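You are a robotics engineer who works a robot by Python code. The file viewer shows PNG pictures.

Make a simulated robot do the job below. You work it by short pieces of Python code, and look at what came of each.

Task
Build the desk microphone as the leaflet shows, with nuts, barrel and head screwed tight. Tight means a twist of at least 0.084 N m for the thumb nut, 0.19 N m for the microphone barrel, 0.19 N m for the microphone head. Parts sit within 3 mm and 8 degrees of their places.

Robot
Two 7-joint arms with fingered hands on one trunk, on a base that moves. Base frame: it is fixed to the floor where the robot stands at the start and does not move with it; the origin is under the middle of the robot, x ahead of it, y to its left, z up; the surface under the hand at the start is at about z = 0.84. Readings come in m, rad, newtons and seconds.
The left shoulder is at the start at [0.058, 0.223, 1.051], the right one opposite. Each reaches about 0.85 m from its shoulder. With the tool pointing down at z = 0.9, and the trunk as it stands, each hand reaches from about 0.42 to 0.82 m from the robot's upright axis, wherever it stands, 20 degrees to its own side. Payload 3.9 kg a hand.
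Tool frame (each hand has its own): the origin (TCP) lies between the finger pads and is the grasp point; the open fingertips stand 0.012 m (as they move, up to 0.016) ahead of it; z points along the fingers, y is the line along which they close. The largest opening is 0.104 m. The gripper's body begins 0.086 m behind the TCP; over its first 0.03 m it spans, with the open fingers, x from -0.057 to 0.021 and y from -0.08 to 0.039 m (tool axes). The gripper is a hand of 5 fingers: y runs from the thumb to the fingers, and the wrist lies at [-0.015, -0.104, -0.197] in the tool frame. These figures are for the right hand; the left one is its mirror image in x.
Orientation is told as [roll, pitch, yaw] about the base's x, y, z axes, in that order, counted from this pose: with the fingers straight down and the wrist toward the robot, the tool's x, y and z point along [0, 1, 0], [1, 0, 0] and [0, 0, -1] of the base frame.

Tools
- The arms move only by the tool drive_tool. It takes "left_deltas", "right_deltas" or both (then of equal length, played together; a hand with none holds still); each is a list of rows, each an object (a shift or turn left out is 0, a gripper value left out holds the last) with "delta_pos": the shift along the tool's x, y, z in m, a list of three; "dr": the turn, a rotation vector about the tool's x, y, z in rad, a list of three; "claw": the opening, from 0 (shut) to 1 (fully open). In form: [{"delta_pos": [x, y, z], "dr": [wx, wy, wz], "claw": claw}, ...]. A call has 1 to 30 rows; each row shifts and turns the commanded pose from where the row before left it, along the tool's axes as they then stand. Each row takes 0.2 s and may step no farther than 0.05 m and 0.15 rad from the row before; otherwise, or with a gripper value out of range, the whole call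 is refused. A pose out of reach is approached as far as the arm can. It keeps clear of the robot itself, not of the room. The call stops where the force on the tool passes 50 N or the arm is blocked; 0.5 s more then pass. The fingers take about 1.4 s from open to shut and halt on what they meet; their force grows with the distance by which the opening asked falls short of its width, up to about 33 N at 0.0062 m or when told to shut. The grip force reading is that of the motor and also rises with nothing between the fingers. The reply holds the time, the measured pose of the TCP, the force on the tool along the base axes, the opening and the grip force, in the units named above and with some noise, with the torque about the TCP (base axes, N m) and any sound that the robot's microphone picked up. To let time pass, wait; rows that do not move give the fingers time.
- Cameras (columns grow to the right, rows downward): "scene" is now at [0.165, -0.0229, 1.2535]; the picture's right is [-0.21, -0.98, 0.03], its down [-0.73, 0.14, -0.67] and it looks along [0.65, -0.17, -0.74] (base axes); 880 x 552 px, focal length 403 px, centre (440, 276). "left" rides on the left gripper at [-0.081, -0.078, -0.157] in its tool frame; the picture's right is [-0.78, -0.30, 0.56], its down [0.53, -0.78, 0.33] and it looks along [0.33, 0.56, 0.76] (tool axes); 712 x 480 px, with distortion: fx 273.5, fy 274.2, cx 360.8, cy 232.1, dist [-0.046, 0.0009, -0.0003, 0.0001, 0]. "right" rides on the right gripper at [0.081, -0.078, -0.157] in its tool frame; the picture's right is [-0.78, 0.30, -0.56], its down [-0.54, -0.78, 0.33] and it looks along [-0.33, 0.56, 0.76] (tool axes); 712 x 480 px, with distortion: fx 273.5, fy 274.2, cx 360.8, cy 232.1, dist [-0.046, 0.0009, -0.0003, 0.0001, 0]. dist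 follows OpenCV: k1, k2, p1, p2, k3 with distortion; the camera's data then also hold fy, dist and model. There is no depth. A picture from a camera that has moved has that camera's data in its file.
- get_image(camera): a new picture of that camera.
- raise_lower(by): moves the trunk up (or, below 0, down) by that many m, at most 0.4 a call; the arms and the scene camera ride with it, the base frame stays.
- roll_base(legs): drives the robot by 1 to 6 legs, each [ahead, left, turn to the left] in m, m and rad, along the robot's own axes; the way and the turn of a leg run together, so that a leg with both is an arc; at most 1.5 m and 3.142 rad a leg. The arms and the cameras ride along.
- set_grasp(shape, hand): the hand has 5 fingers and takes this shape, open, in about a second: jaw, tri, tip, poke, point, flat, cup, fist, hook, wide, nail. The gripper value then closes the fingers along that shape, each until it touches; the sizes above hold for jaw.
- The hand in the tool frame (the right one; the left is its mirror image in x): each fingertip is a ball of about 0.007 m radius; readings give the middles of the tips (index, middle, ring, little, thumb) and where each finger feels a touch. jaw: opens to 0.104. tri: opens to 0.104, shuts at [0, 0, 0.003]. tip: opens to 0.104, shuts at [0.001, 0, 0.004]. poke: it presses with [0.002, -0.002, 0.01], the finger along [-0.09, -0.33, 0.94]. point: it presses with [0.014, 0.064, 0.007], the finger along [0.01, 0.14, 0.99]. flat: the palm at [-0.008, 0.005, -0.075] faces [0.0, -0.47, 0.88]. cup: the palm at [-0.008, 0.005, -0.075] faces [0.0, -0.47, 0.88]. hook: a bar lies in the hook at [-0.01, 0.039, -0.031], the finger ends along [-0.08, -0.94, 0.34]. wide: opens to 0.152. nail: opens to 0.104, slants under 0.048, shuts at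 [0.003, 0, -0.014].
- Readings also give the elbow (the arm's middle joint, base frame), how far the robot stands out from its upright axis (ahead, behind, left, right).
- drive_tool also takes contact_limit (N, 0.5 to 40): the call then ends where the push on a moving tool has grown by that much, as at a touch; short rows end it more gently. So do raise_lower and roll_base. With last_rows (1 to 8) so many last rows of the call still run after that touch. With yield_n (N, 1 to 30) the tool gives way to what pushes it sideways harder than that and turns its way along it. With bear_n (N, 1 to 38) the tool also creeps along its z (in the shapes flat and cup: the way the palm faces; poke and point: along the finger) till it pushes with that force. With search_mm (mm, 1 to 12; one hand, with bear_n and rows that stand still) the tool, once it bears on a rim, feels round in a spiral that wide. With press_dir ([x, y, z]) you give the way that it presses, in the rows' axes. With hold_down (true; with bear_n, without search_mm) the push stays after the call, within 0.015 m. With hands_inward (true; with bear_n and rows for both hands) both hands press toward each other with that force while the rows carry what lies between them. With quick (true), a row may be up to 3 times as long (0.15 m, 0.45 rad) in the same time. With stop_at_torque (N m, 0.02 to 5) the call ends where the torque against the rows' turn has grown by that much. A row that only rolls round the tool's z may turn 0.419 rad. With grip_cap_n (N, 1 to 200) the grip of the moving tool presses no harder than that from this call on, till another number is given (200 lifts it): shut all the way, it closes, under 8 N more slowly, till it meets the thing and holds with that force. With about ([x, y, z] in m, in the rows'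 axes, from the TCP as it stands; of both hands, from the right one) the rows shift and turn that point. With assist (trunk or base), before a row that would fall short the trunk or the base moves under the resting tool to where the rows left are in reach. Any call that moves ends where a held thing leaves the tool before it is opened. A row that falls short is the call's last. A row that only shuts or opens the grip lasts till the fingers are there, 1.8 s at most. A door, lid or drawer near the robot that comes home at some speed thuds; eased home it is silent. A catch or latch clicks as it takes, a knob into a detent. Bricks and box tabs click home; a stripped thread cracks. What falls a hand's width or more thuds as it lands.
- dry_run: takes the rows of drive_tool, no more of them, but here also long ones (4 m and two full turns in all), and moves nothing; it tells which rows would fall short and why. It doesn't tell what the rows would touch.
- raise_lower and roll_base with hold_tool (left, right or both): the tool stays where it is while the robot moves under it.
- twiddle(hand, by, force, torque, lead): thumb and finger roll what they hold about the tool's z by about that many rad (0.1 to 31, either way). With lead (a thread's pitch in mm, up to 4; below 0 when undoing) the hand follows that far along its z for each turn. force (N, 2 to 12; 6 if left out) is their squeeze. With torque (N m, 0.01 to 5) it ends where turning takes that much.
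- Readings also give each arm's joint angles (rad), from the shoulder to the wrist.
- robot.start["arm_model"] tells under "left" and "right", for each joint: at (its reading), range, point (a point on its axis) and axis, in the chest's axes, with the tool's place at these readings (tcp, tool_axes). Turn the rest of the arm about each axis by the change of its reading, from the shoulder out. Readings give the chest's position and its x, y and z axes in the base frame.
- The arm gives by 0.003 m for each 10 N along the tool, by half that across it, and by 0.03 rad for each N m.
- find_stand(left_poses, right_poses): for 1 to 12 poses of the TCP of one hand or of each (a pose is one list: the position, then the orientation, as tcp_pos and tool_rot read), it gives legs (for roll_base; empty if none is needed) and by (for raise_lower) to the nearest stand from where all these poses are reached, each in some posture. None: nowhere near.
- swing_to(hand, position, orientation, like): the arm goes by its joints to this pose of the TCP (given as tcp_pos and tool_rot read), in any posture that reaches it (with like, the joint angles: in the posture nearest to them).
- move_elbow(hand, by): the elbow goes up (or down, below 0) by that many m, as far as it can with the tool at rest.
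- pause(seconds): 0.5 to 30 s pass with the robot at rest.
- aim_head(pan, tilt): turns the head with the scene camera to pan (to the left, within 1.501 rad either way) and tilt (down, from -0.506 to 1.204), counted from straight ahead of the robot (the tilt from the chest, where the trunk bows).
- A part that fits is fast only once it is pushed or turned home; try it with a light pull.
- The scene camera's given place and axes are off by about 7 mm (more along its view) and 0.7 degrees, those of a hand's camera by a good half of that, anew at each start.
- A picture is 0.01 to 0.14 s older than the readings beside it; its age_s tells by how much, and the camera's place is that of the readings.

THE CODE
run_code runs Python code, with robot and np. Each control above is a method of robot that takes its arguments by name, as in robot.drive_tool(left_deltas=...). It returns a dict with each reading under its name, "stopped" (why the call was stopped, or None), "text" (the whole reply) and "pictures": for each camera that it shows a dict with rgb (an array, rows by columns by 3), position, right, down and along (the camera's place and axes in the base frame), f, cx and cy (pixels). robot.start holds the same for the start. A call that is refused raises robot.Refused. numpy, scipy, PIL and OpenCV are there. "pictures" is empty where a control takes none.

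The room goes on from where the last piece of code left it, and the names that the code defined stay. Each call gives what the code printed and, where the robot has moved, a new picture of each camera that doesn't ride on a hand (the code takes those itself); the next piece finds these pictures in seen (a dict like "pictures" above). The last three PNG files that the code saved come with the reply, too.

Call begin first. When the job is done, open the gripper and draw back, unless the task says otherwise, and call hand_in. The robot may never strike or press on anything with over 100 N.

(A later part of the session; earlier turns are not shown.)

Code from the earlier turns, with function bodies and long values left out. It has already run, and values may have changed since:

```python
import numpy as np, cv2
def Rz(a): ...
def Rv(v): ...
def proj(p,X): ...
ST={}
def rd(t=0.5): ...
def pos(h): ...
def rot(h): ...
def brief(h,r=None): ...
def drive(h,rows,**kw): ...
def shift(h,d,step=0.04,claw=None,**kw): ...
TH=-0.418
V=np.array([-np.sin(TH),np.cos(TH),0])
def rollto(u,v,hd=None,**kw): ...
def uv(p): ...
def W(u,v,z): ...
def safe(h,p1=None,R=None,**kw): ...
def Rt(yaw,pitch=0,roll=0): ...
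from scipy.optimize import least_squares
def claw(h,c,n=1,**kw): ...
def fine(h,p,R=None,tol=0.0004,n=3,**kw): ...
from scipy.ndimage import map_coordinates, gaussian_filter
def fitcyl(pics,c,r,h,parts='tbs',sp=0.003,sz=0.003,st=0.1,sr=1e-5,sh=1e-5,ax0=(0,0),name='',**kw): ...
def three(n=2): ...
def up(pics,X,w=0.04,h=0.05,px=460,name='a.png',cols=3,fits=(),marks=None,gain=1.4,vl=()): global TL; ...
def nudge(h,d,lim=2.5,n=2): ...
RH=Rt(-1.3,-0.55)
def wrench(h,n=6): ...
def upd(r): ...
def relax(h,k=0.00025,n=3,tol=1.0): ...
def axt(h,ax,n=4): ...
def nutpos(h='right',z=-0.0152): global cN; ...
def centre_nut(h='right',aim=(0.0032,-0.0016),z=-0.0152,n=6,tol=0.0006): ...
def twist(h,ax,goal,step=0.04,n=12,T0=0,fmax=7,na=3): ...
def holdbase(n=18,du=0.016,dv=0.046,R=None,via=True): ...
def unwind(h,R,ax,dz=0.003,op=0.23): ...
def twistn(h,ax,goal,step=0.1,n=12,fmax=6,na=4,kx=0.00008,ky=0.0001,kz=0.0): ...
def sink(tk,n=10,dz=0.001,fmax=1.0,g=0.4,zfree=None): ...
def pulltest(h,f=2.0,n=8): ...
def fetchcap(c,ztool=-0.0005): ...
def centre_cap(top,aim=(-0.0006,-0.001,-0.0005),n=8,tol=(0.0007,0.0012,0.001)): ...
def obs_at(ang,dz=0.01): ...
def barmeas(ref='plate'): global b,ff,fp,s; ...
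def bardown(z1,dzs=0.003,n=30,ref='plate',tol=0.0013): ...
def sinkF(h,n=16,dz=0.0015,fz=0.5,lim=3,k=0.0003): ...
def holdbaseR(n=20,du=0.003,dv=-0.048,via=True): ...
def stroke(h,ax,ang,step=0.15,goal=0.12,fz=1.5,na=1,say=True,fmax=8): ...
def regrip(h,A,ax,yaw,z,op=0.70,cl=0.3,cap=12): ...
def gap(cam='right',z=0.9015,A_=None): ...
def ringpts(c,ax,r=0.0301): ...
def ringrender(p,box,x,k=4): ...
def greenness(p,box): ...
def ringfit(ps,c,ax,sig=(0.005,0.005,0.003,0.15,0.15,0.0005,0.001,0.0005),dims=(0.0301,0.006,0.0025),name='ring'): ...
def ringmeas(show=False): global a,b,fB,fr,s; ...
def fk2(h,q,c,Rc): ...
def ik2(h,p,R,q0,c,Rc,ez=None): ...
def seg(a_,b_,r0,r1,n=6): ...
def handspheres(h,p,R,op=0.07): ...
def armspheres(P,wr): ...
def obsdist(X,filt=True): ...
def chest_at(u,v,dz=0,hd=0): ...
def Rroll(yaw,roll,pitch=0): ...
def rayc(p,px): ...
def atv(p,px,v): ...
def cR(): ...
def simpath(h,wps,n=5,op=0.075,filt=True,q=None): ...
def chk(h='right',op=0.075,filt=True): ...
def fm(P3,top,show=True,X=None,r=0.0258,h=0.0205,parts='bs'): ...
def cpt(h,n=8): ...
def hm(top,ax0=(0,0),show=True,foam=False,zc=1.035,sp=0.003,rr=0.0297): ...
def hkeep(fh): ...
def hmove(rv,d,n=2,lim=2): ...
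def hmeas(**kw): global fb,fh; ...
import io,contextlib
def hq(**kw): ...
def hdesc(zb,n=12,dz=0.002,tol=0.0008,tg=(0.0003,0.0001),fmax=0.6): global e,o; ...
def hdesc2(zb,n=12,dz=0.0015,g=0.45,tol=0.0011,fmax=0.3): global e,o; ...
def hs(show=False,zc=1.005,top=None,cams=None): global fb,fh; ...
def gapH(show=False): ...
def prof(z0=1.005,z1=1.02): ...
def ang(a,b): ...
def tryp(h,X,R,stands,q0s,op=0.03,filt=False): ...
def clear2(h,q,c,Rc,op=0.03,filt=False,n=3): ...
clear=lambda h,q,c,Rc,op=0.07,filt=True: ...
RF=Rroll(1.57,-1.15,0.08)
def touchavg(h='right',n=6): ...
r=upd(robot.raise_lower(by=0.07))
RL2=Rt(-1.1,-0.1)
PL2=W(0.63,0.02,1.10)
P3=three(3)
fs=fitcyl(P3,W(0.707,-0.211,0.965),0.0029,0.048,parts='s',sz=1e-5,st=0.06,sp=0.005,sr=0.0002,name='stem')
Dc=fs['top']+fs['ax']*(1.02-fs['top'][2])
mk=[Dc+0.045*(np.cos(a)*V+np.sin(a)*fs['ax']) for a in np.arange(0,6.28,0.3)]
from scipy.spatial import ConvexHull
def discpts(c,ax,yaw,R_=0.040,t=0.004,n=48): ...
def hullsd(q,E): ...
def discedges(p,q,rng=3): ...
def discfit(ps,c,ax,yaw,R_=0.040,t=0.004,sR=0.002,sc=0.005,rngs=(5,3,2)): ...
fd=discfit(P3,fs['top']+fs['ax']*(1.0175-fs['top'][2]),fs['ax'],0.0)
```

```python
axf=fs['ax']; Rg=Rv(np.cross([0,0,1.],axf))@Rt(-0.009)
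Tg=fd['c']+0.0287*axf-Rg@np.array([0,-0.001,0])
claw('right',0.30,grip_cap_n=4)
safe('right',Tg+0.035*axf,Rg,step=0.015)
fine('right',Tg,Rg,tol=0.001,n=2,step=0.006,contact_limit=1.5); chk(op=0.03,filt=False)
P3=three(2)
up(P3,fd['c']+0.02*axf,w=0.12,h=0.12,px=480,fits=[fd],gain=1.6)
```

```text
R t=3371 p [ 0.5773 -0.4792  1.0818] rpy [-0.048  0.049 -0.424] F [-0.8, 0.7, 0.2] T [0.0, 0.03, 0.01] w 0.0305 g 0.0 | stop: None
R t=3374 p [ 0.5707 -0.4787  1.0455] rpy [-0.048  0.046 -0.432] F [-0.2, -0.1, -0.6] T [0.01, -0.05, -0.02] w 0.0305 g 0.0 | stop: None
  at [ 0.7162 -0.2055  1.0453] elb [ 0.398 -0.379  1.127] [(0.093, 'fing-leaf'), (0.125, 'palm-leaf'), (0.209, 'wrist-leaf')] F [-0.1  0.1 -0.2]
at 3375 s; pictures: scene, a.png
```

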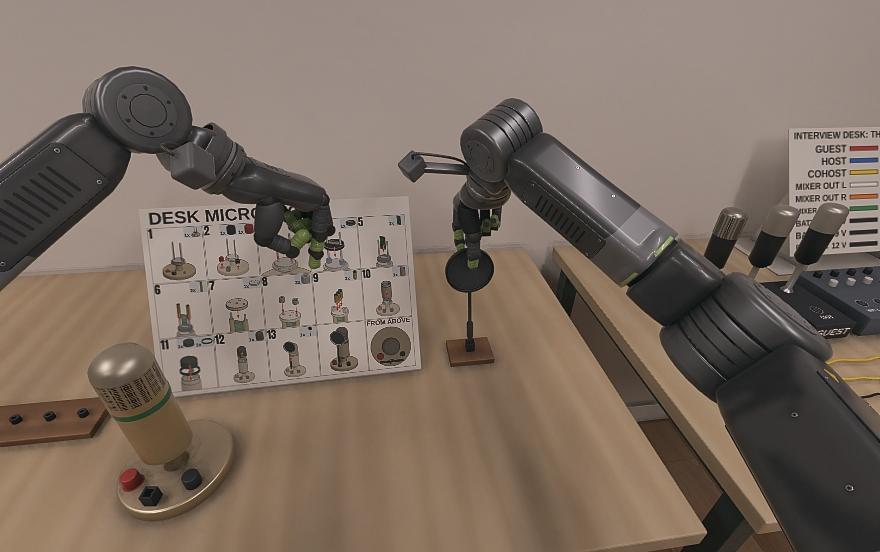

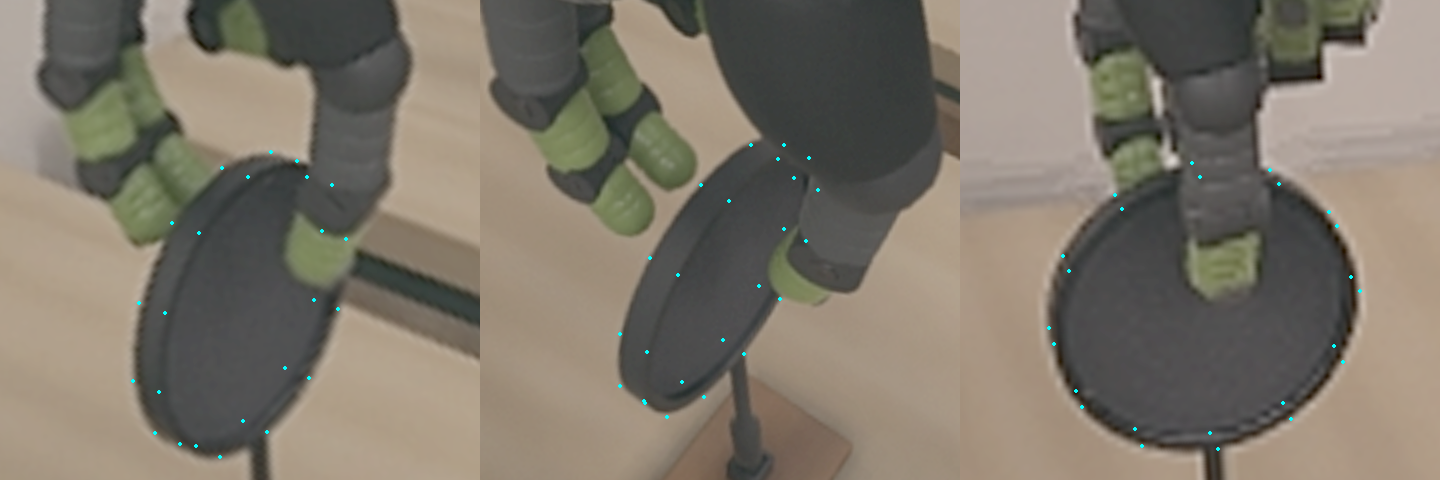

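```python
r=claw('right',0.0,n=4,grip_cap_n=3); brief('right'); touchavg(n=3)
r=claw('right',0.0,n=3,grip_cap_n=8); touchavg(n=4)
def fmeas(P3,top,ax,show=True,say=True):
    fs=fitcyl(P3,top,0.0028,0.048,parts='s',sz=1e-5,st=0.05,sp=0.004,sr=0.0002,ax0=(-ax[1],ax[0]),name='stem')
    return fs
P3=three(2); fs=fmeas(P3,fs['top'],fs['ax'])
up(P3,W(0.71,-0.21,0.97),w=0.14,h=0.24,px=400,fits=[fs],gain=1.6)
```

```text
R t=3377 p [ 0.5711 -0.4785  1.0451] rpy [-0.048  0.045 -0.432] F [-0.3, 0.0, -0.3] T [0.01, -0.03, 0.04] w 0.0 g 3.0 | stop: None
0 tip [ 3.7  8.3 -4.6] normal [-4.7  0.4  0.5]
1 tip [ 3.2 -9.2 -4.5] normal [-4.3  1.1  1.3]
4 tip [-8.8 -0.3 -2.3] normal [5.  0.2 0.3]
others [nan nan nan] [nan nan nan] F [ 0.08 -0.08 -0.02] w 0.0 g 3.2
0 tip [ 3.7  8.3 -4.6] normal [-4.6  0.2  0.1]
1 tip [ 3.3 -8.3 -3.8] normal [-4.5  0.3  0.4]
4 tip [-7.3 -0.3 -2.8] normal [ 4.4  0.2 -0.3]
others [nan nan nan] [nan nan nan] F [ 0.14 -0.16 -0.04] w 0.0 g 7.7
stem top [ 0.7102 -0.2089  0.965 ] bot [ 0.7085 -0.2117  0.9171] lean(u,v) deg [2.  3.3] r 0.0028 h 0.0480 {'n': [48, 48, 48], 'inl': 143, 'med': 0.09}
at 3381 s; pictures: scene, a.png
```

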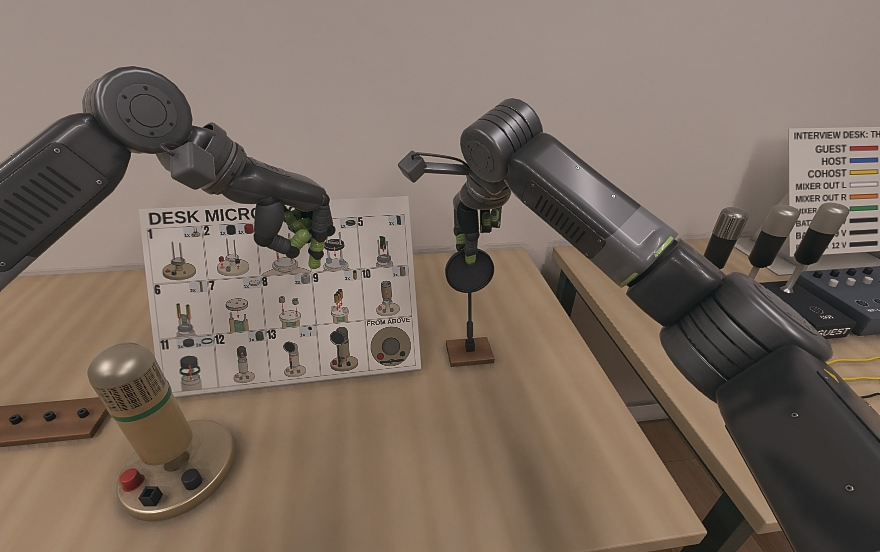

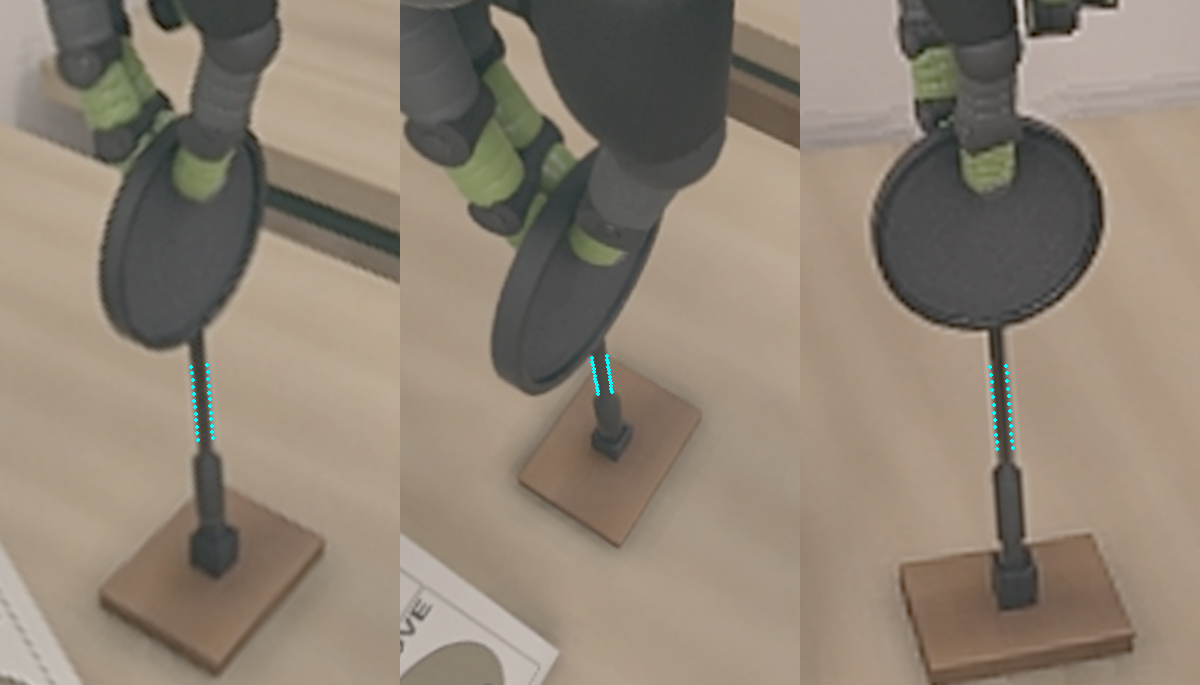

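```python
Rr=rot('right'); pv=fs['top']+fs['ax']*(0.861-fs['top'][2])/fs['ax'][2]; print(uv(pv))
e=np.cross(fs['ax'],[0,0,1.])
r=drive('right',[{'dr':[float(x) for x in Rr.T@e/4]}]*4+[{}]*2,about=[float(x) for x in Rr.T@(pv-pos('right'))],contact_limit=2); rd(); print(r['stopped'],uv(np.array(ST['right_mean force'])).round(1))
P3=three(2); fs=fmeas(P3,W(0.7065,-0.2148,0.965),np.array([0,0,1.]))
for i in range(6):
    st=nudge('right',[0,0,0.005],lim=2); print((uv(pos('right'))*1000).round(1),uv(np.array(ST['right_mean force'])).round(1),st)
    if st: break
P3=three(2); fs=fmeas(P3,fs['top']+[0,0,0.005*(i+1)],fs['ax'])
up(P3,W(0.71,-0.21,0.98),w=0.14,h=0.27,px=400,fits=[fs],gain=1.6)
```

```text
[ 0.7065 -0.2149  0.861 ]
None [0.3 0.2 0.9]
stem top [ 0.7075 -0.2155  0.965 ] bot [ 0.7072 -0.2154  0.917 ] lean(u,v) deg [ 0.3 -0.2] r 0.0027 h 0.0480 {'n': [48, 47, 48], 'inl': 96, 'med': 0.15}
[ 709.5 -216.8 1052.5] [ 0.2 -0.1 -0.4] None
[ 709.5 -217.2 1056.1] [ 0.  -0.2 -0.3] None
[ 710.  -216.4 1061.4] [ 0.   0.4 -0.4] None
[ 708.5 -220.  1067.2] [ 0.2 -0.3 -0.2] None
[ 709.9 -218.  1071.5] [-0.1 -0.3 -0.2] None
[ 708.4 -216.4 1075.8] [-0.1  0.  -0.1] None
stem top [ 0.7063 -0.2142  0.995 ] bot [ 0.704  -0.214   0.9471] lean(u,v) deg [ 2.7 -0.3] r 0.0000 h 0.0480 {'n': [48, 48, 48], 'inl': 96, 'med': 0.16}
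at 3391 s; pictures: scene, a.png
```

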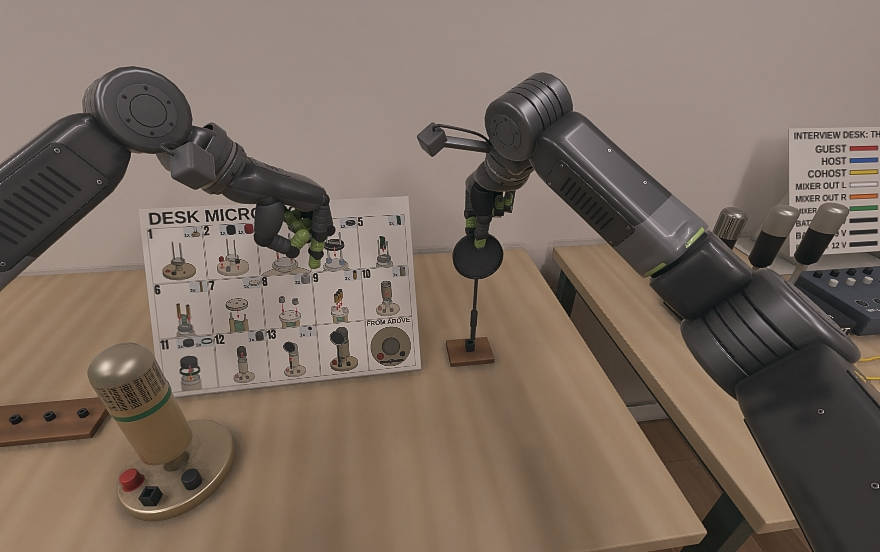

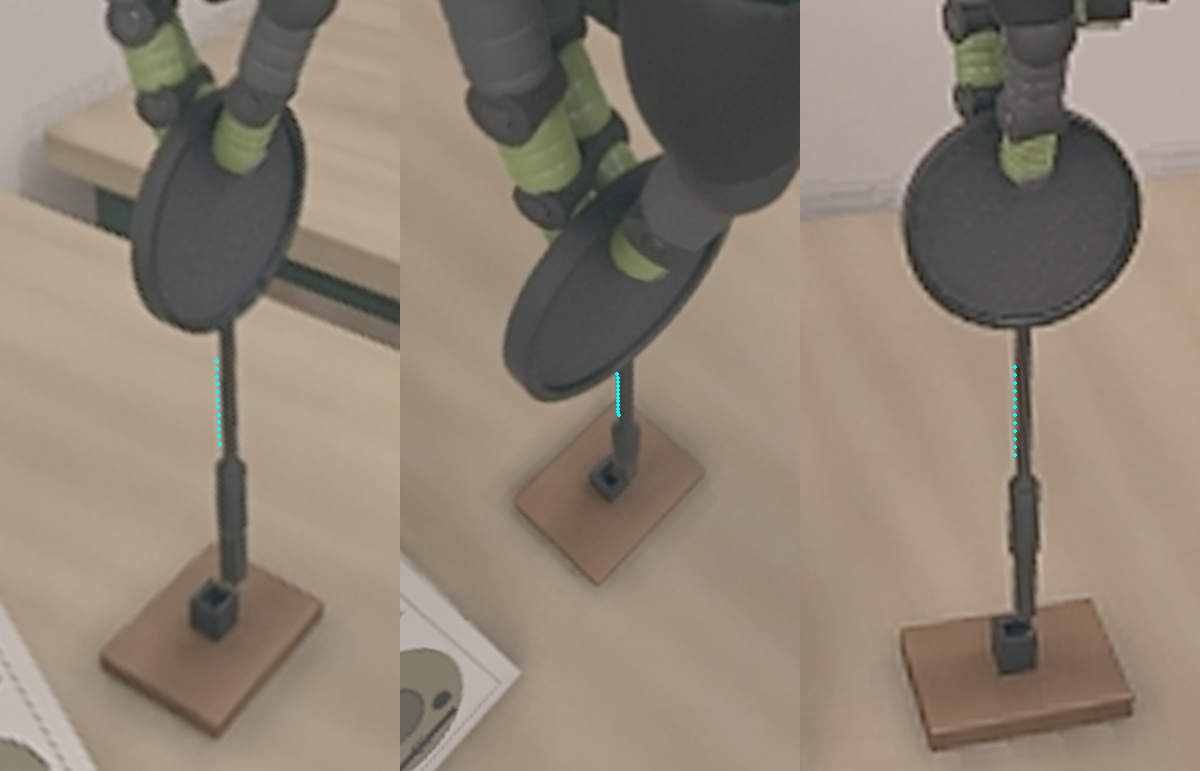

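```python
claw('right',0.0,n=2,grip_cap_n=10)
shift('right',[0,0,0.03],step=0.01)
safe('right',W(0.53,-0.30,1.12),Rt(-0.11),step=0.012); chk(op=0.01,filt=False)
safe('left',W(0.50,0.15,1.19),RL2); safe('left',W(0.38,0.30,1.18),Rt(-1.1,-0.2)); chk('left',0.02)
rollto(-0.02,-0.06)
rollto(-0.02,0.28); chk(op=0.01,filt=False); chk('left',0.02); print(ST['right_touch'])
upd(robot.aim_head(pan=-0.1,tilt=0.7))
```

```text
R t=3397 p [ 0.3615 -0.4918  1.1149] rpy [ 0.005 -0.006 -0.526] F [0.0, -0.5, -0.8] T [0.0, -0.02, 0.0] w 0.0 g 10.1 | stop: None
  off by 0.0058 m 0.008 rad
  at [ 0.5302 -0.3029  1.1146] elb [ 0.302 -0.535  1.156] [(0.26, 'upper-table'), (0.263, 'fore-table'), (0.309, 'fing-leaf')] F [-0.1  0.3 -0.6]
L t=3399 p [ 0.5154 -0.0652  1.1906] rpy [-0.001 -0.102 -1.517] F [-0.2, 0.2, 0.2] T [-0.03, 0.01, -0.02] w 0.0 g 0.0 | stop: None
L t=3401 p [0.4719 0.1218 1.1802] rpy [ 0.004 -0.2   -1.524] F [0.6, 0.8, 0.8] T [-0.01, 0.01, 0.02] w 0.0 g 0.0 | stop: None
  at [0.3816 0.3032 1.1803] elb [0.118 0.491 1.149] [(0.239, 'palm-mic'), (0.315, 'wrist-mic'), (0.338, 'upper-table')] F [ 0.1  0.3 -0.1]
base uv [-0.0212 -0.0523 -0.421 ] None ['right_touch: [[0.0101, 0.0005, 0.0033], [-0.0084, -0.0009, 0.0034], -, -, [0.0019, -0.0023, 0.003]]', 'stops so far: 1']
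base uv [-0.0208  0.2831 -0.414 ] None ['right_touch: [[0.0092, -0.0005, 0.0029], [-0.0075, -0.0011, 0.0041], -, -, [-0.0001, -0.0028, 0.0039]]', 'stops so far: 1']
  at [0.4499 0.0457 1.1173] elb [ 0.216 -0.187  1.157] [(0.207, 'palm-mic'), (0.253, 'cam-mic'), (0.268, 'wrist-mic')] F [ 0.2  0.2 -0.2]
  at [0.3033 0.6499 1.18  ] elb [0.035 0.838 1.149] [(0.392, 'upper-table'), (0.395, 'fore-table'), (0.402, 'palm-table')] F [-0.1 -0.3  0.5]
[[0.0082, 0.0004, 0.0032], [-0.0074, -0.0009, 0.004], None, None, [-0.0001, -0.0028, 0.0025]]
at 3408 s; pictures: scene
```

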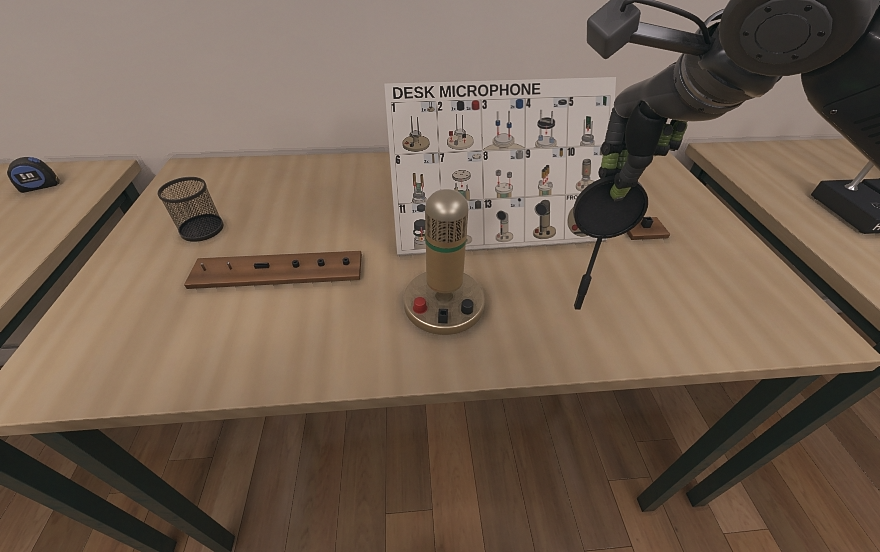

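```python
PLO=W(0.57,0.318,0.905)
simpath('left',[(W(0.50,0.45,1.03),RH),(PLO+W(0,0.04,0.04),RH),(PLO,RH)],op=0.02,filt=False)
safe('left',W(0.50,0.45,1.03),RH); chk('left',0.02,False)
if ST['left_elbow'][2]<1.08: upd(robot.move_elbow(hand='left',by=0.08)); chk('left',0.02,False)
safe('left',PLO+W(0,0.04,0.04),RH,step=0.02); chk('left',0.02,False)
safe('left',PLO,RH,step=0.015,contact_limit=4); chk('left',0.02,False)
safe('right',W(0.455,0.225,1.10),Rt(-0.11),step=0.012); chk(op=0.01,filt=False)
P3=three(3)
up(P3,W(0.475,0.226,0.95),w=0.14,h=0.22,px=440,gain=1.5)
```

```text
[0.5  0.45 1.03] err 0.0 worst (0.159, 'fore-table') end [(0.159, 'fore-table'), (0.161, 'upper-table'), (0.219, 'palm-table')] elbow [0.213 0.728 0.998] [ 0.98  0.74 -0.48  1.57  1.89 -1.25 -0.78]
[0.57  0.358 0.945] err 0.0 worst (0.101, 'fore-table') end [(0.101, 'fore-table'), (0.109, 'upper-table'), (0.114, 'palm-mic')] elbow [0.259 0.642 0.97 ] [ 1.01  0.44 -0.6   1.26  1.72 -1.15 -0.96]
[0.57  0.318 0.905] err 0.0 worst (0.075, 'palm-mic') end [(0.075, 'palm-mic'), (0.08, 'fore-table'), (0.094, 'palm-table')] elbow [0.259 0.618 0.953] [ 0.96  0.36 -0.64  1.22  1.68 -1.07 -1.  ]
L t=3410 p [0.6382 0.2045 1.0284] rpy [-0.003 -0.549 -1.719] F [1.0, 0.6, 0.7] T [-0.02, 0.01, 0.03] w 0.0 g 0.0 | stop: None
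  off by 0.0044 m 0.004 rad
  at [0.5009 0.4458 1.0281] elb [0.201 0.763 1.064] [(0.205, 'fore-table'), (0.215, 'upper-table'), (0.217, 'palm-table')] F [-0.2  0.5  0.3]
  at [0.5002 0.4458 1.028 ] elb [0.196 0.782 1.139] [(0.219, 'palm-table'), (0.222, 'palm-mic'), (0.238, 'wrist-table')] F [ 0.3 -0.2 -0.2]
L t=3415 p [0.6696 0.097  0.9499] rpy [-0.003 -0.549 -1.719] F [-0.6, 0.1, -0.3] T [-0.01, -0.01, 0.0] w 0.0 g 0.1 | stop: None
  off by 0.0061 m 0.004 rad
  at [0.5726 0.3606 0.9498] elb [0.269 0.699 1.082] [(0.119, 'palm-mic'), (0.137, 'palm-table'), (0.138, 'fing-leaf')] F [-0.2  0.1  0.4]
L t=3419 p [0.6492 0.0597 0.9022] rpy [ 0.007 -0.548 -1.714] F [-0.3, 0.1, 0.5] T [0.02, -0.03, 0.01] w 0.0 g 0.1 | stop: None
  at [0.5696 0.3187 0.9016] elb [0.278 0.674 1.051] [(0.076, 'palm-mic'), (0.091, 'palm-table'), (0.102, 'fing-leaf')] F [-0.3  0.   0.1]
R t=3423 p [0.5053 0.0217 1.0974] rpy [-0.002 -0.001 -0.527] F [0.3, -0.5, -0.3] T [-0.01, -0.05, 0.03] w 0.0 g 9.8 | stop: None
  at [0.4532 0.2249 1.0981] elb [ 0.295 -0.069  1.218] [(0.12, 'palm-mic'), (0.2, 'wrist-mic'), (0.239, 'cam-mic')] F [-0.1 -0.2 -0.3]
at 3424 s; pictures: scene, a.png
```

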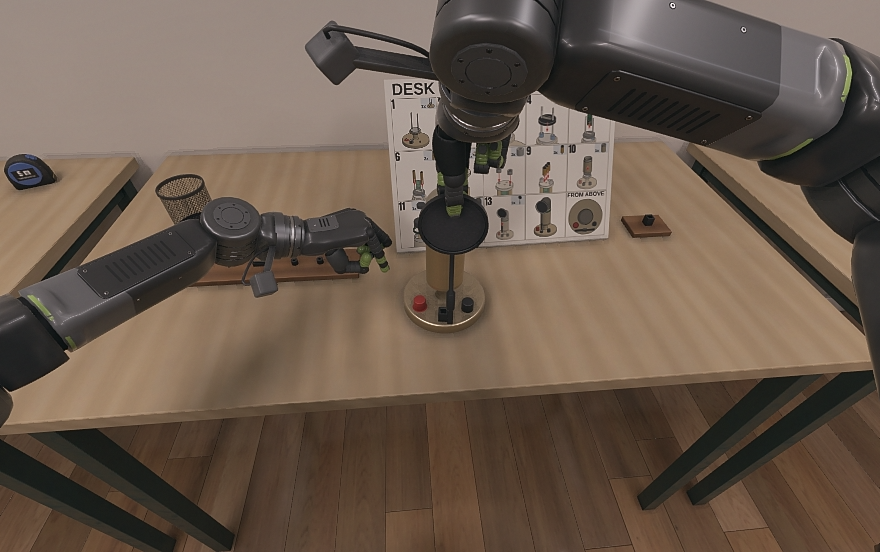

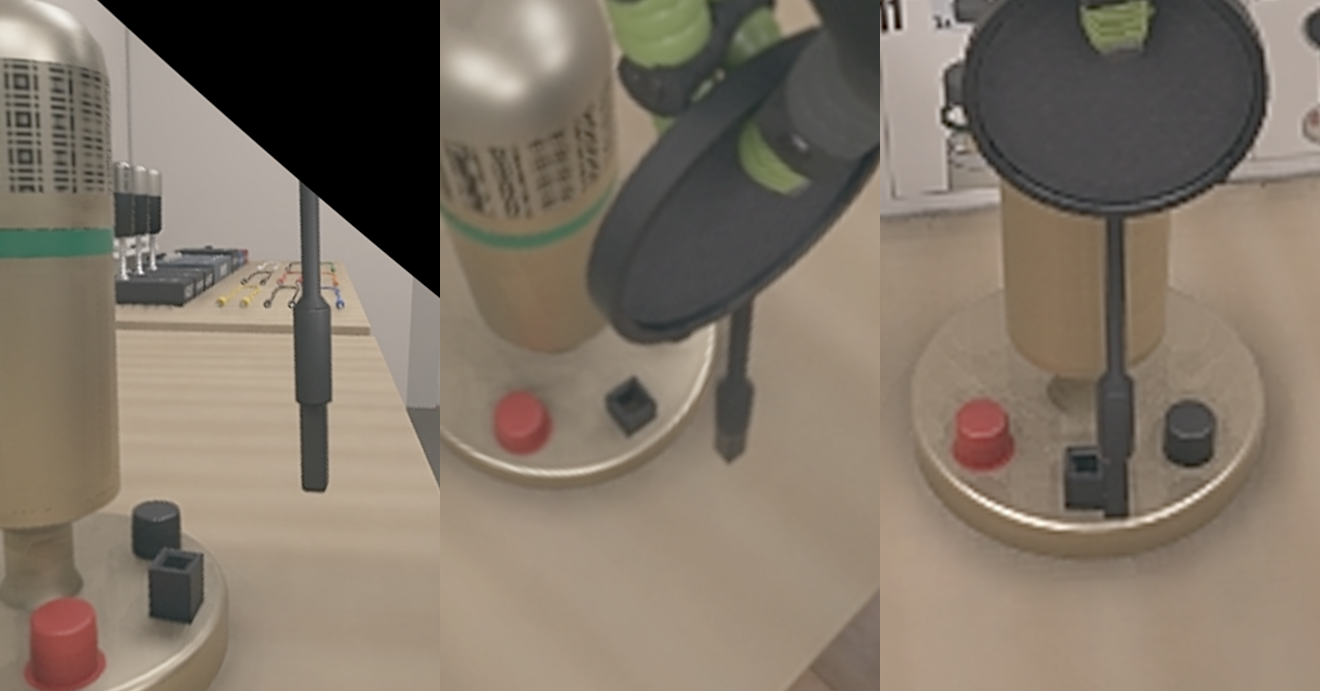

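```python
def boxpts(c,ax,yaw,w,h):
    nrm=Rz(TH+yaw)@np.array([1.,0,0]); nrm=nrm-ax*(nrm@ax); nrm/=np.linalg.norm(nrm); sd=np.cross(ax,nrm)
    return np.array([c+w/2*(a*nrm+b*sd)+z*ax for z in (0,h) for a,b in((1,1),(1,-1),(-1,-1),(-1,1))])
def hulledges(p,q,rng=3,sp=1.0,dark=85,con=25):
    H=ConvexHull(q); Vx=q[H.vertices]; g=np.asarray(p['rgb']).astype(float).mean(2); E=[]
    for i in range(len(Vx)):
        a,b=Vx[i],Vx[(i+1)%len(Vx)]; L=np.linalg.norm(b-a)
        if L<2: continue
        nn=np.array([(b-a)[1],-(b-a)[0]])/L
        for t in np.linspace(1/L,1-1/L,max(1,int(L/sp))):
            s=np.arange(-rng-2,rng+2.01,0.125); P=a+(b-a)*t+np.outer(s,nn)
            v=map_coordinates(g,[P[:,1],P[:,0]],order=1); d=np.gradient(gaussian_filter(v,3)); j=16+d[16:-16].argmax()
            if v[min(j+16,len(v)-1)]-v[max(j-16,0)]>con and v[max(j-16,0)]<dark: E.append(P[j])
    return np.array(E).reshape(-1,2)
def sockfit(ps,x0,sig,rngs=(3,2,1.5),say=True):
    # x: u,v,z0,yaw,w,h
    x=np.array(x0,float); x0=x.copy(); sig=np.array(sig); Z=np.array([0,0,1.]); pts=lambda x:boxpts(W(*x[:3]),Z,*x[3:])
    for rg in rngs:
        Es=[hulledges(p,proj(p,pts(x)),rg) for p in ps]
        f=lambda x:np.concatenate([hullsd(proj(p,pts(x)),E)/0.3 for p,E in zip(ps,Es) if len(E)]+[(x-x0)/sig])
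        x=least_squares(f,x,loss='cauchy',x_scale=[.001,.001,.001,.03,.001,.001]).x
    if say: print('socket',x.round(4),[len(E) for E in Es],'med %.2f'%(np.median(abs(f(x)[:-6]))*0.3))
    return dict(x=x,pts=lambda p:pts(x))
sk=sockfit(P3[:2],[0.490,0.227,0.8595,-0.11,0.014,0.02],[0.004,0.004,0.002,0.1,0.001,0.002],rngs=(4,3,2,1.5))
x=sk['x']
skL=sockfit([P3[0]],x,[0.003,0.003,1e-5,0.1,0.0005,0.001]); skR=sockfit([P3[1]],x,[0.003,0.003,1e-5,0.1,0.0005,0.001]); skS=sockfit([P3[2]],x,[0.003,0.003,1e-5,0.01,1e-5,1e-5])
hk=fitcyl([P3[0],P3[2]],W(0.447,0.224,0.963),0.0057,0.026,parts='s',sz=1e-5,st=0.05,sp=0.005,sr=0.0002,ax0=(0,0),name='handle')
fs=fitcyl([P3[0],P3[2]],W(0.449,0.224,1.015),0.0029,0.046,parts='s',sz=1e-5,st=0.05,sp=0.005,sr=0.0002,name='stem')
up(P3,W(0.47,0.226,0.915),w=0.08,h=0.14,px=440,gain=1.5,fits=[sk,hk,fs])
kn=[fitcyl([P3[1]],W(0.513,0.260,0.877),0.0085,0.015,parts='tbs',sz=1e-5,st=1e-5,sp=0.004,sr=0.0005,name='red'),fitcyl([P3[2]],W(0.513,0.260,0.877),0.0085,0.015,parts='tbs',sz=1e-5,st=1e-5,sp=0.004,sr=0.0005,name='red s'),fitcyl([P3[2]],W(0.506,0.186,0.877),0.0085,0.015,parts='tbs',sz=1e-5,st=1e-5,sp=0.004,sr=0.0005,name='black s')]
```

```text
socket [ 0.4897  0.2279  0.858  -0.1516  0.0146  0.0181] [76, 48] med 0.13
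socket [ 0.4898  0.2279  0.858  -0.1471  0.0147  0.0181] [76] med 0.12
socket [ 0.4893  0.228   0.858  -0.1459  0.0145  0.018 ] [48] med 0.12
socket [ 0.4907  0.2295  0.858  -0.1503  0.0146  0.0181] [31] med 0.09
handle top [0.4465 0.2256 0.963 ] bot [0.4453 0.2253 0.937 ] lean(u,v) deg [2.5 0.8] r 0.0058 h 0.0260 {'n': [34, 34], 'inl': 68, 'med': 0.03}
stem top [0.4489 0.2256 1.015 ] bot [0.4469 0.2252 0.969 ] lean(u,v) deg [2.6 0.5] r 0.0029 h 0.0460 {'n': [42, 48], 'inl': 82, 'med': 0.07}
red top [0.5135 0.2635 0.877 ] bot [0.5135 0.2635 0.862 ] lean(u,v) deg [-0. -0.] r 0.0114 h 0.0150 {'n': [71], 'inl': 40, 'med': 0.29}
red s top [0.5157 0.2635 0.877 ] bot [0.5157 0.2635 0.862 ] lean(u,v) deg [0. 0.] r 0.0097 h 0.0150 {'n': [80], 'inl': 50, 'med': 0.22}
black s top [0.5044 0.1891 0.877 ] bot [0.5044 0.1891 0.862 ] lean(u,v) deg [ 0. -0.] r 0.0095 h 0.0150 {'n': [80], 'inl': 76, 'med': 0.17}
at 3424 s; pictures: a.png
```

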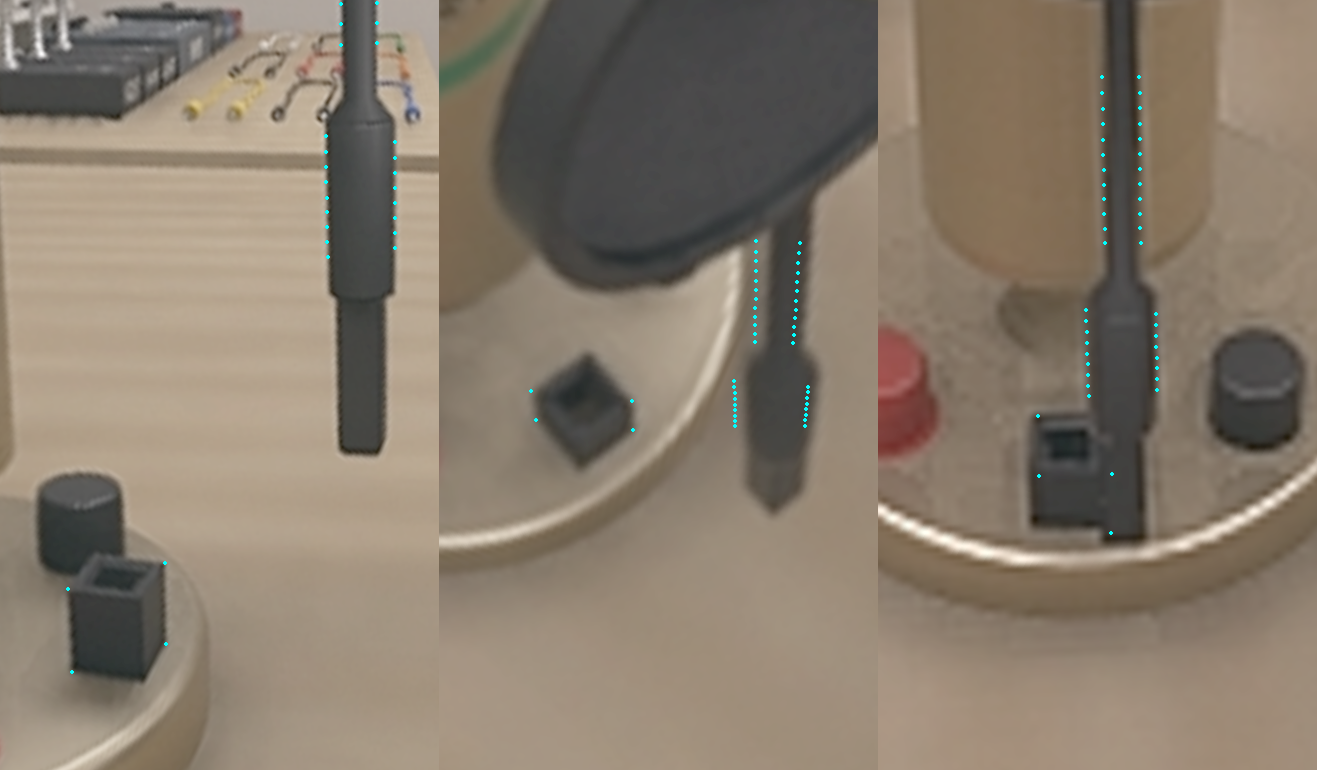

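```python
axf=(fs['ax']+hk['ax']); axf/=np.linalg.norm(axf)
FT={}
def fkeep(hk,axf):
    Rr=rot('right'); tip=hk['top']-axf*FT.get('L',0.060)
    FT['top']=Rr.T@(hk['top']-pos('right')); FT['ax']=Rr.T@axf
def fmeas(show=False,say=True,cams=(0,2)):
    global P3,hk,fs,axf,pg
    P3=three(3); ps=[P3[i] for i in cams]; Rr=rot('right'); top=pos('right')+Rr@FT['top']; a=Rr@FT['ax']
    with contextlib.redirect_stdout(io.StringIO()):
        hk=fitcyl(ps,top,0.00575,0.026,parts='s',sz=1e-5,st=0.03,sp=0.004,sr=0.0001,ax0=(-a[1],a[0]),name='handle')
        fs=fitcyl(ps,hk['top']+a*0.052,0.0029,0.044,parts='s',sz=1e-5,st=0.03,sp=0.003,sr=0.0001,ax0=(-a[1],a[0]),name='stem')
    axf=(fs['top']+fs['bot'])/2-(hk['top']+hk['bot'])/2; axf/=np.linalg.norm(axf); axf=0.6*axf+0.3*fs['ax']+0.1*hk['ax']; axf/=np.linalg.norm(axf)
    FT['top']=Rr.T@(hk['top']-pos('right')); FT['ax']=Rr.T@axf
    if say: print('handle',uv((hk['top']+hk['bot'])/2).round(4),'lean',np.degrees(uv(axf)[:2]).round(2),'r',round(hk['r'],4),round(fs['r'],4))
fkeep(hk,axf)
Rr=rot('right'); e=np.cross(axf,[0,0,1.])+np.array([0,0,-0.038])
r=drive('right',[{'dr':[float(x) for x in Rr.T@e/3],'delta_pos':[float(x) for x in Rr.T@W(0.002,0,0)]}]*3+[{}]*2,contact_limit=3); rd()
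fmeas()
mid=(hk['top']+hk['bot'])/2
pg=sockfit([P3[0]],list(uv(mid-axf*0.047))+[-0.148,0.0075,0.024],[0.001,0.0002,0.004,1e-4,0.0005,1e-5])
fd=discfit([P3[1],P3[2]],mid+axf*0.1195,axf,-0.148,R_=0.0397,t=0.0041,sR=0.0002,sc=0.003)
up(P3,W(0.47,0.226,0.99),w=0.12,h=0.24,px=400,gain=1.5,fits=[sk,hk,fs,pg,fd])
```

```text
handle [0.4577 0.2282 0.9511] lean [ 0.17 -0.69] r 0.0058 0.0029
socket [ 0.4576  0.2288  0.9039 -0.148   0.0081  0.024 ] [84] med 0.12
disc [0.4578 0.2268 1.0693] yaw -0.183 R 0.0398 t 0.0040 [21, 32] med 0.14098133623065223
at 3426 s; pictures: scene, a.png
```

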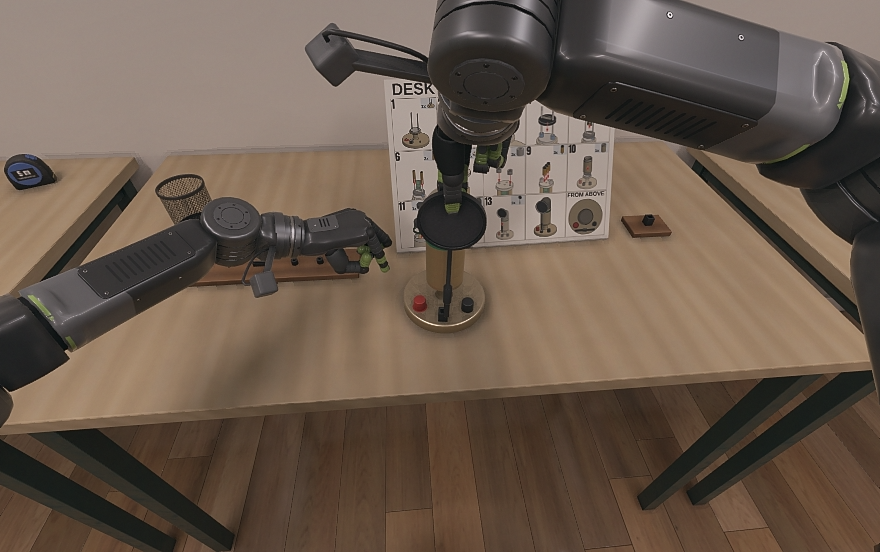

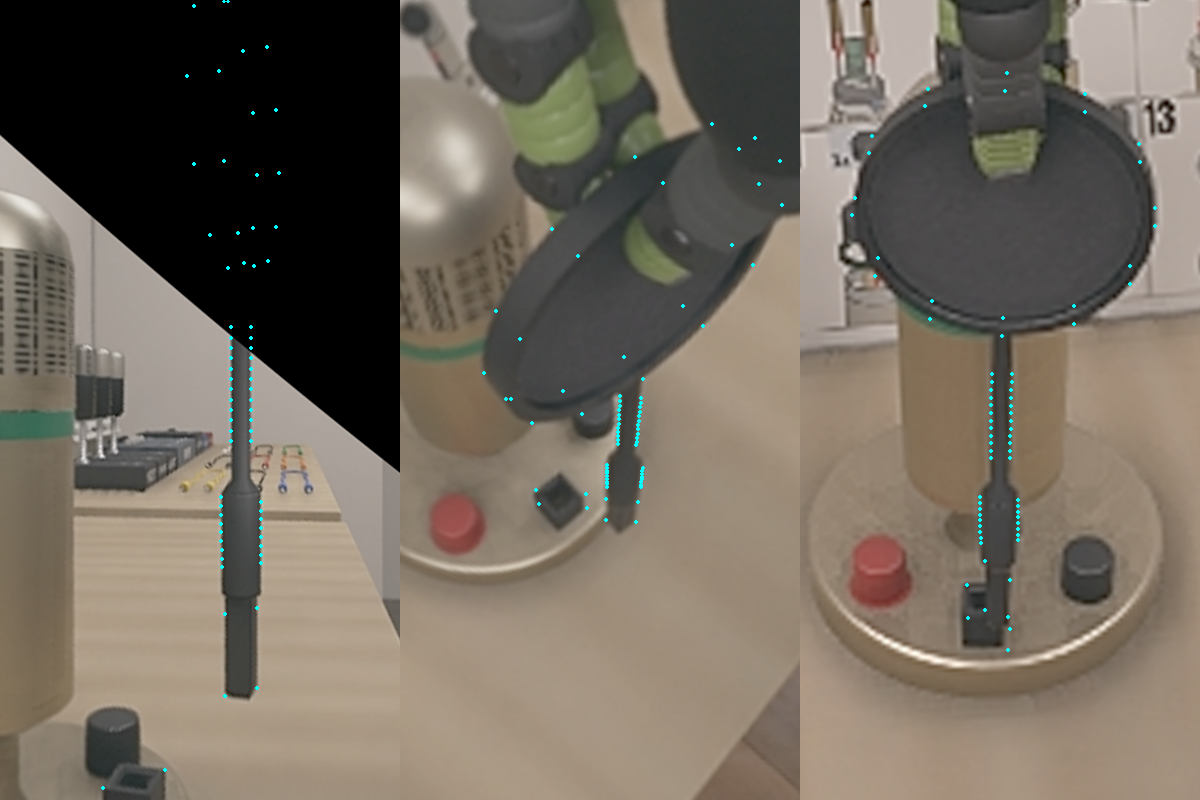

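```python
SK=W(0.4894,0.2296,0.876)
mid=(hk['top']+hk['bot'])/2; FT['Lt']=mid[2]-0.9039
def ftip(): return (hk['top']+hk['bot'])/2-axf*FT['Lt']
Rr=rot('right'); tip=ftip(); e=0.8*np.cross(axf,[0,0,1.])+np.array([0,0,0.03]); d=SK+[0,0,0.012]-tip
r=drive('right',[{'dr':[float(x) for x in Rr.T@e/6],'delta_pos':[float(x) for x in Rr.T@d/6]}]*6+[{}]*2,about=[float(x) for x in Rr.T@(tip-pos('right'))],contact_limit=2); rd(); print(r['stopped'])
def fq():
    fmeas(say=False); o=uv(ftip()-SK); print('tip-socket',(o*1000).round(1),'lean',np.degrees(uv(axf)[:2]).round(1),'F',uv(np.array(ST['right_mean force'])).round(1),'r %.4f %.4f'%(hk['r'],fs['r'])); return o
o=fq()
for i in range(3):
    nudge('right',W(-0.6*o[0],-0.6*o[1],-0.002),lim=2); o=fq()
up(P3,W(0.4894,0.229,0.895),w=0.06,h=0.09,px=440,gain=1.7,fits=[hk],marks=[ftip(),SK])
```

```text
None
tip-socket [1.2 1.  9.7] lean [ 0.2 -0. ] F [ 0.   0.3 -0.1] r 0.0058 0.0030
tip-socket [0.4 0.7 9. ] lean [ 0.1 -0. ] F [ 0.1  0.2 -0.2] r 0.0059 0.0029
tip-socket [ 0.6 -0.2  6.6] lean [0.  0.1] F [ 0.3 -0.  -0.5] r 0.0059 0.0029
tip-socket [-0.7  1.1  4.9] lean [-0. -0.] F [0.1 0.4 0. ] r 0.0059 0.0029
at 3432 s; pictures: scene, a.png
```

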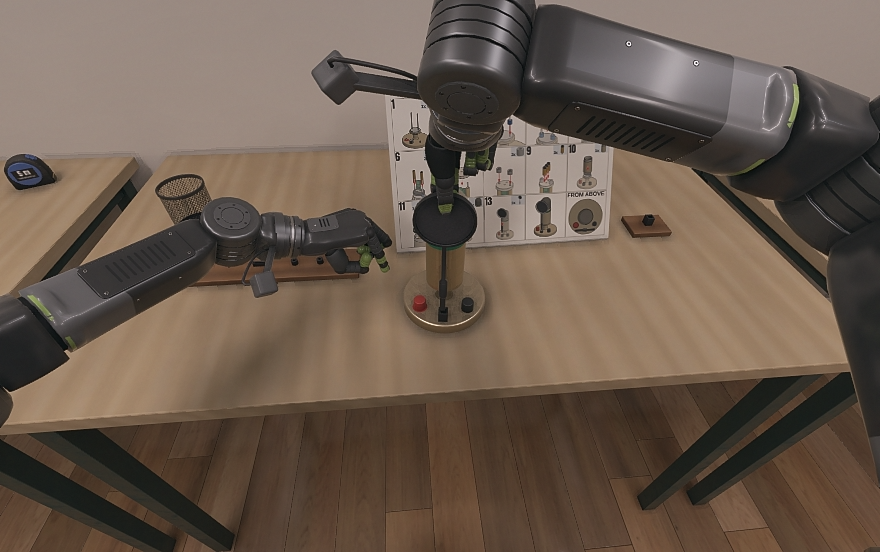

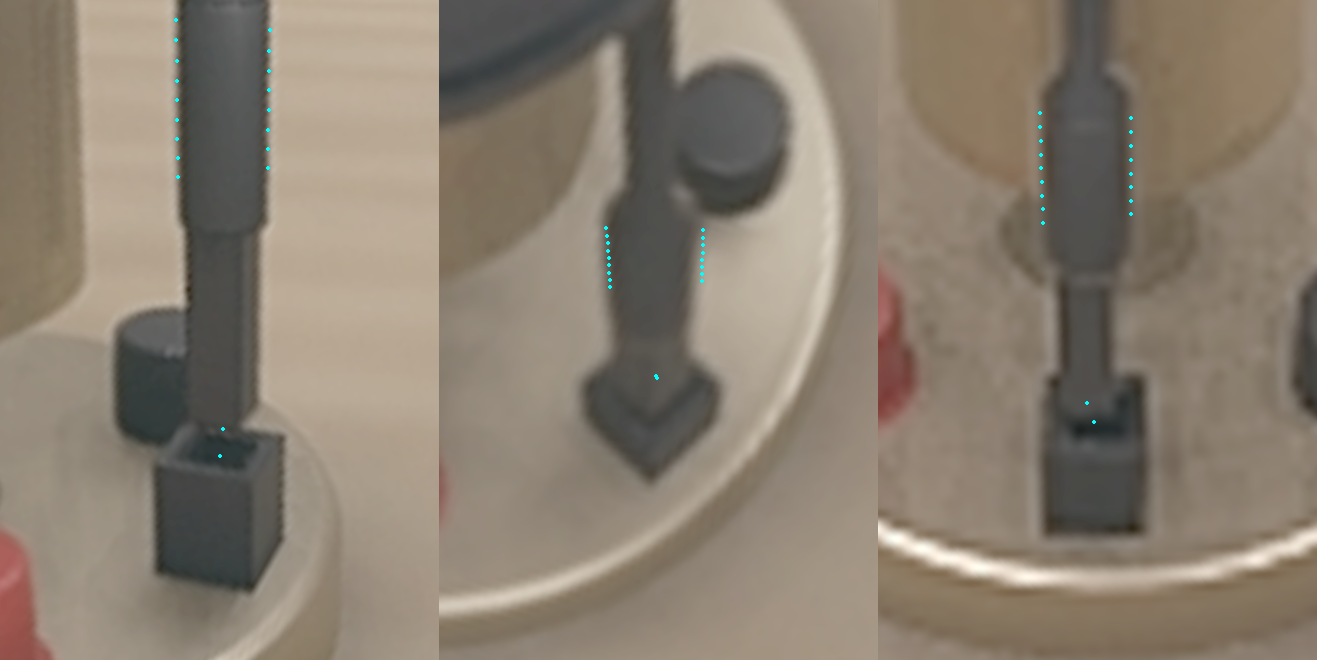

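```python
for i in range(14):
    nn=np.linalg.norm(o[:2]); dz=-0.0015 if (nn<0.0007 or o[2]>0.004) else -0.0002
    if o[2]<-0.002: dz=-0.002
    g=0.5 if (nn>0.0004 and o[2]>-0.002) else 0
    st=nudge('right',W(-g*o[0],-g*o[1],dz),lim=1.5); o=fq()
    if st or ST['right_mean force'][2]>0.5 or o[2]<-0.008: print(st); break
up(P3,W(0.4894,0.229,0.89),w=0.06,h=0.09,px=440,gain=1.7,fits=[hk],marks=[ftip(),SK])
```

```text
tip-socket [-0.6  0.6  4.5] lean [-0. -0.] F [-0.4  0.1  0.1] r 0.0059 0.0028
tip-socket [-0.4 -0.3  3. ] lean [-0.   0.2] F [ 0.2  0.1 -0.4] r 0.0059 0.0029
tip-socket [ 0.9 -0.6  2.3] lean [-0.1  0. ] F [ 0.3  0.1 -0.3] r 0.0058 0.0029
tip-socket [-0.3 -0.6  2. ] lean [0.3 0.3] F [-0.4  0.5 -0.3] r 0.0059 0.0029
tip-socket [-0.7 -0.7 -1.6] lean [0.4 0.4] F [-0.2 -0.  -0.3] r 0.0059 0.0029
tip-socket [-0.8  1.  -1.5] lean [ 0.4 -0.1] F [0.  0.3 0.2] r 0.0058 0.0029
tip-socket [-0.8  1.  -1.5] lean [ 0.4 -0.1] F [ 0.2 -0.1 -0.5] r 0.0058 0.0029
tip-socket [-0.7  1.  -2. ] lean [ 0.5 -0.9] F [-0.3 -0.3  0.3] r 0.0059 0.0029
tip-socket [-0.2 -0.1 -3.5] lean [ 0.4 -0.4] F [ 0.3 -0.5 -0. ] r 0.0058 0.0029
tip-socket [-0.1 -0.2 -5.2] lean [ 0.4 -0.2] F [ 0.  -0.1 -0.2] r 0.0059 0.0029
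tip-socket [-0.2 -0.1 -7.9] lean [ 0.5 -0.4] F [-0.5 -0.1 -0.1] r 0.0059 0.0029
tip-socket [-0.  -0.2 -9.8] lean [ 0.2 -0.4] F [ 0.2 -0.1  0. ] r 0.0059 0.0029
None
at 3448 s; pictures: scene, a.png
```

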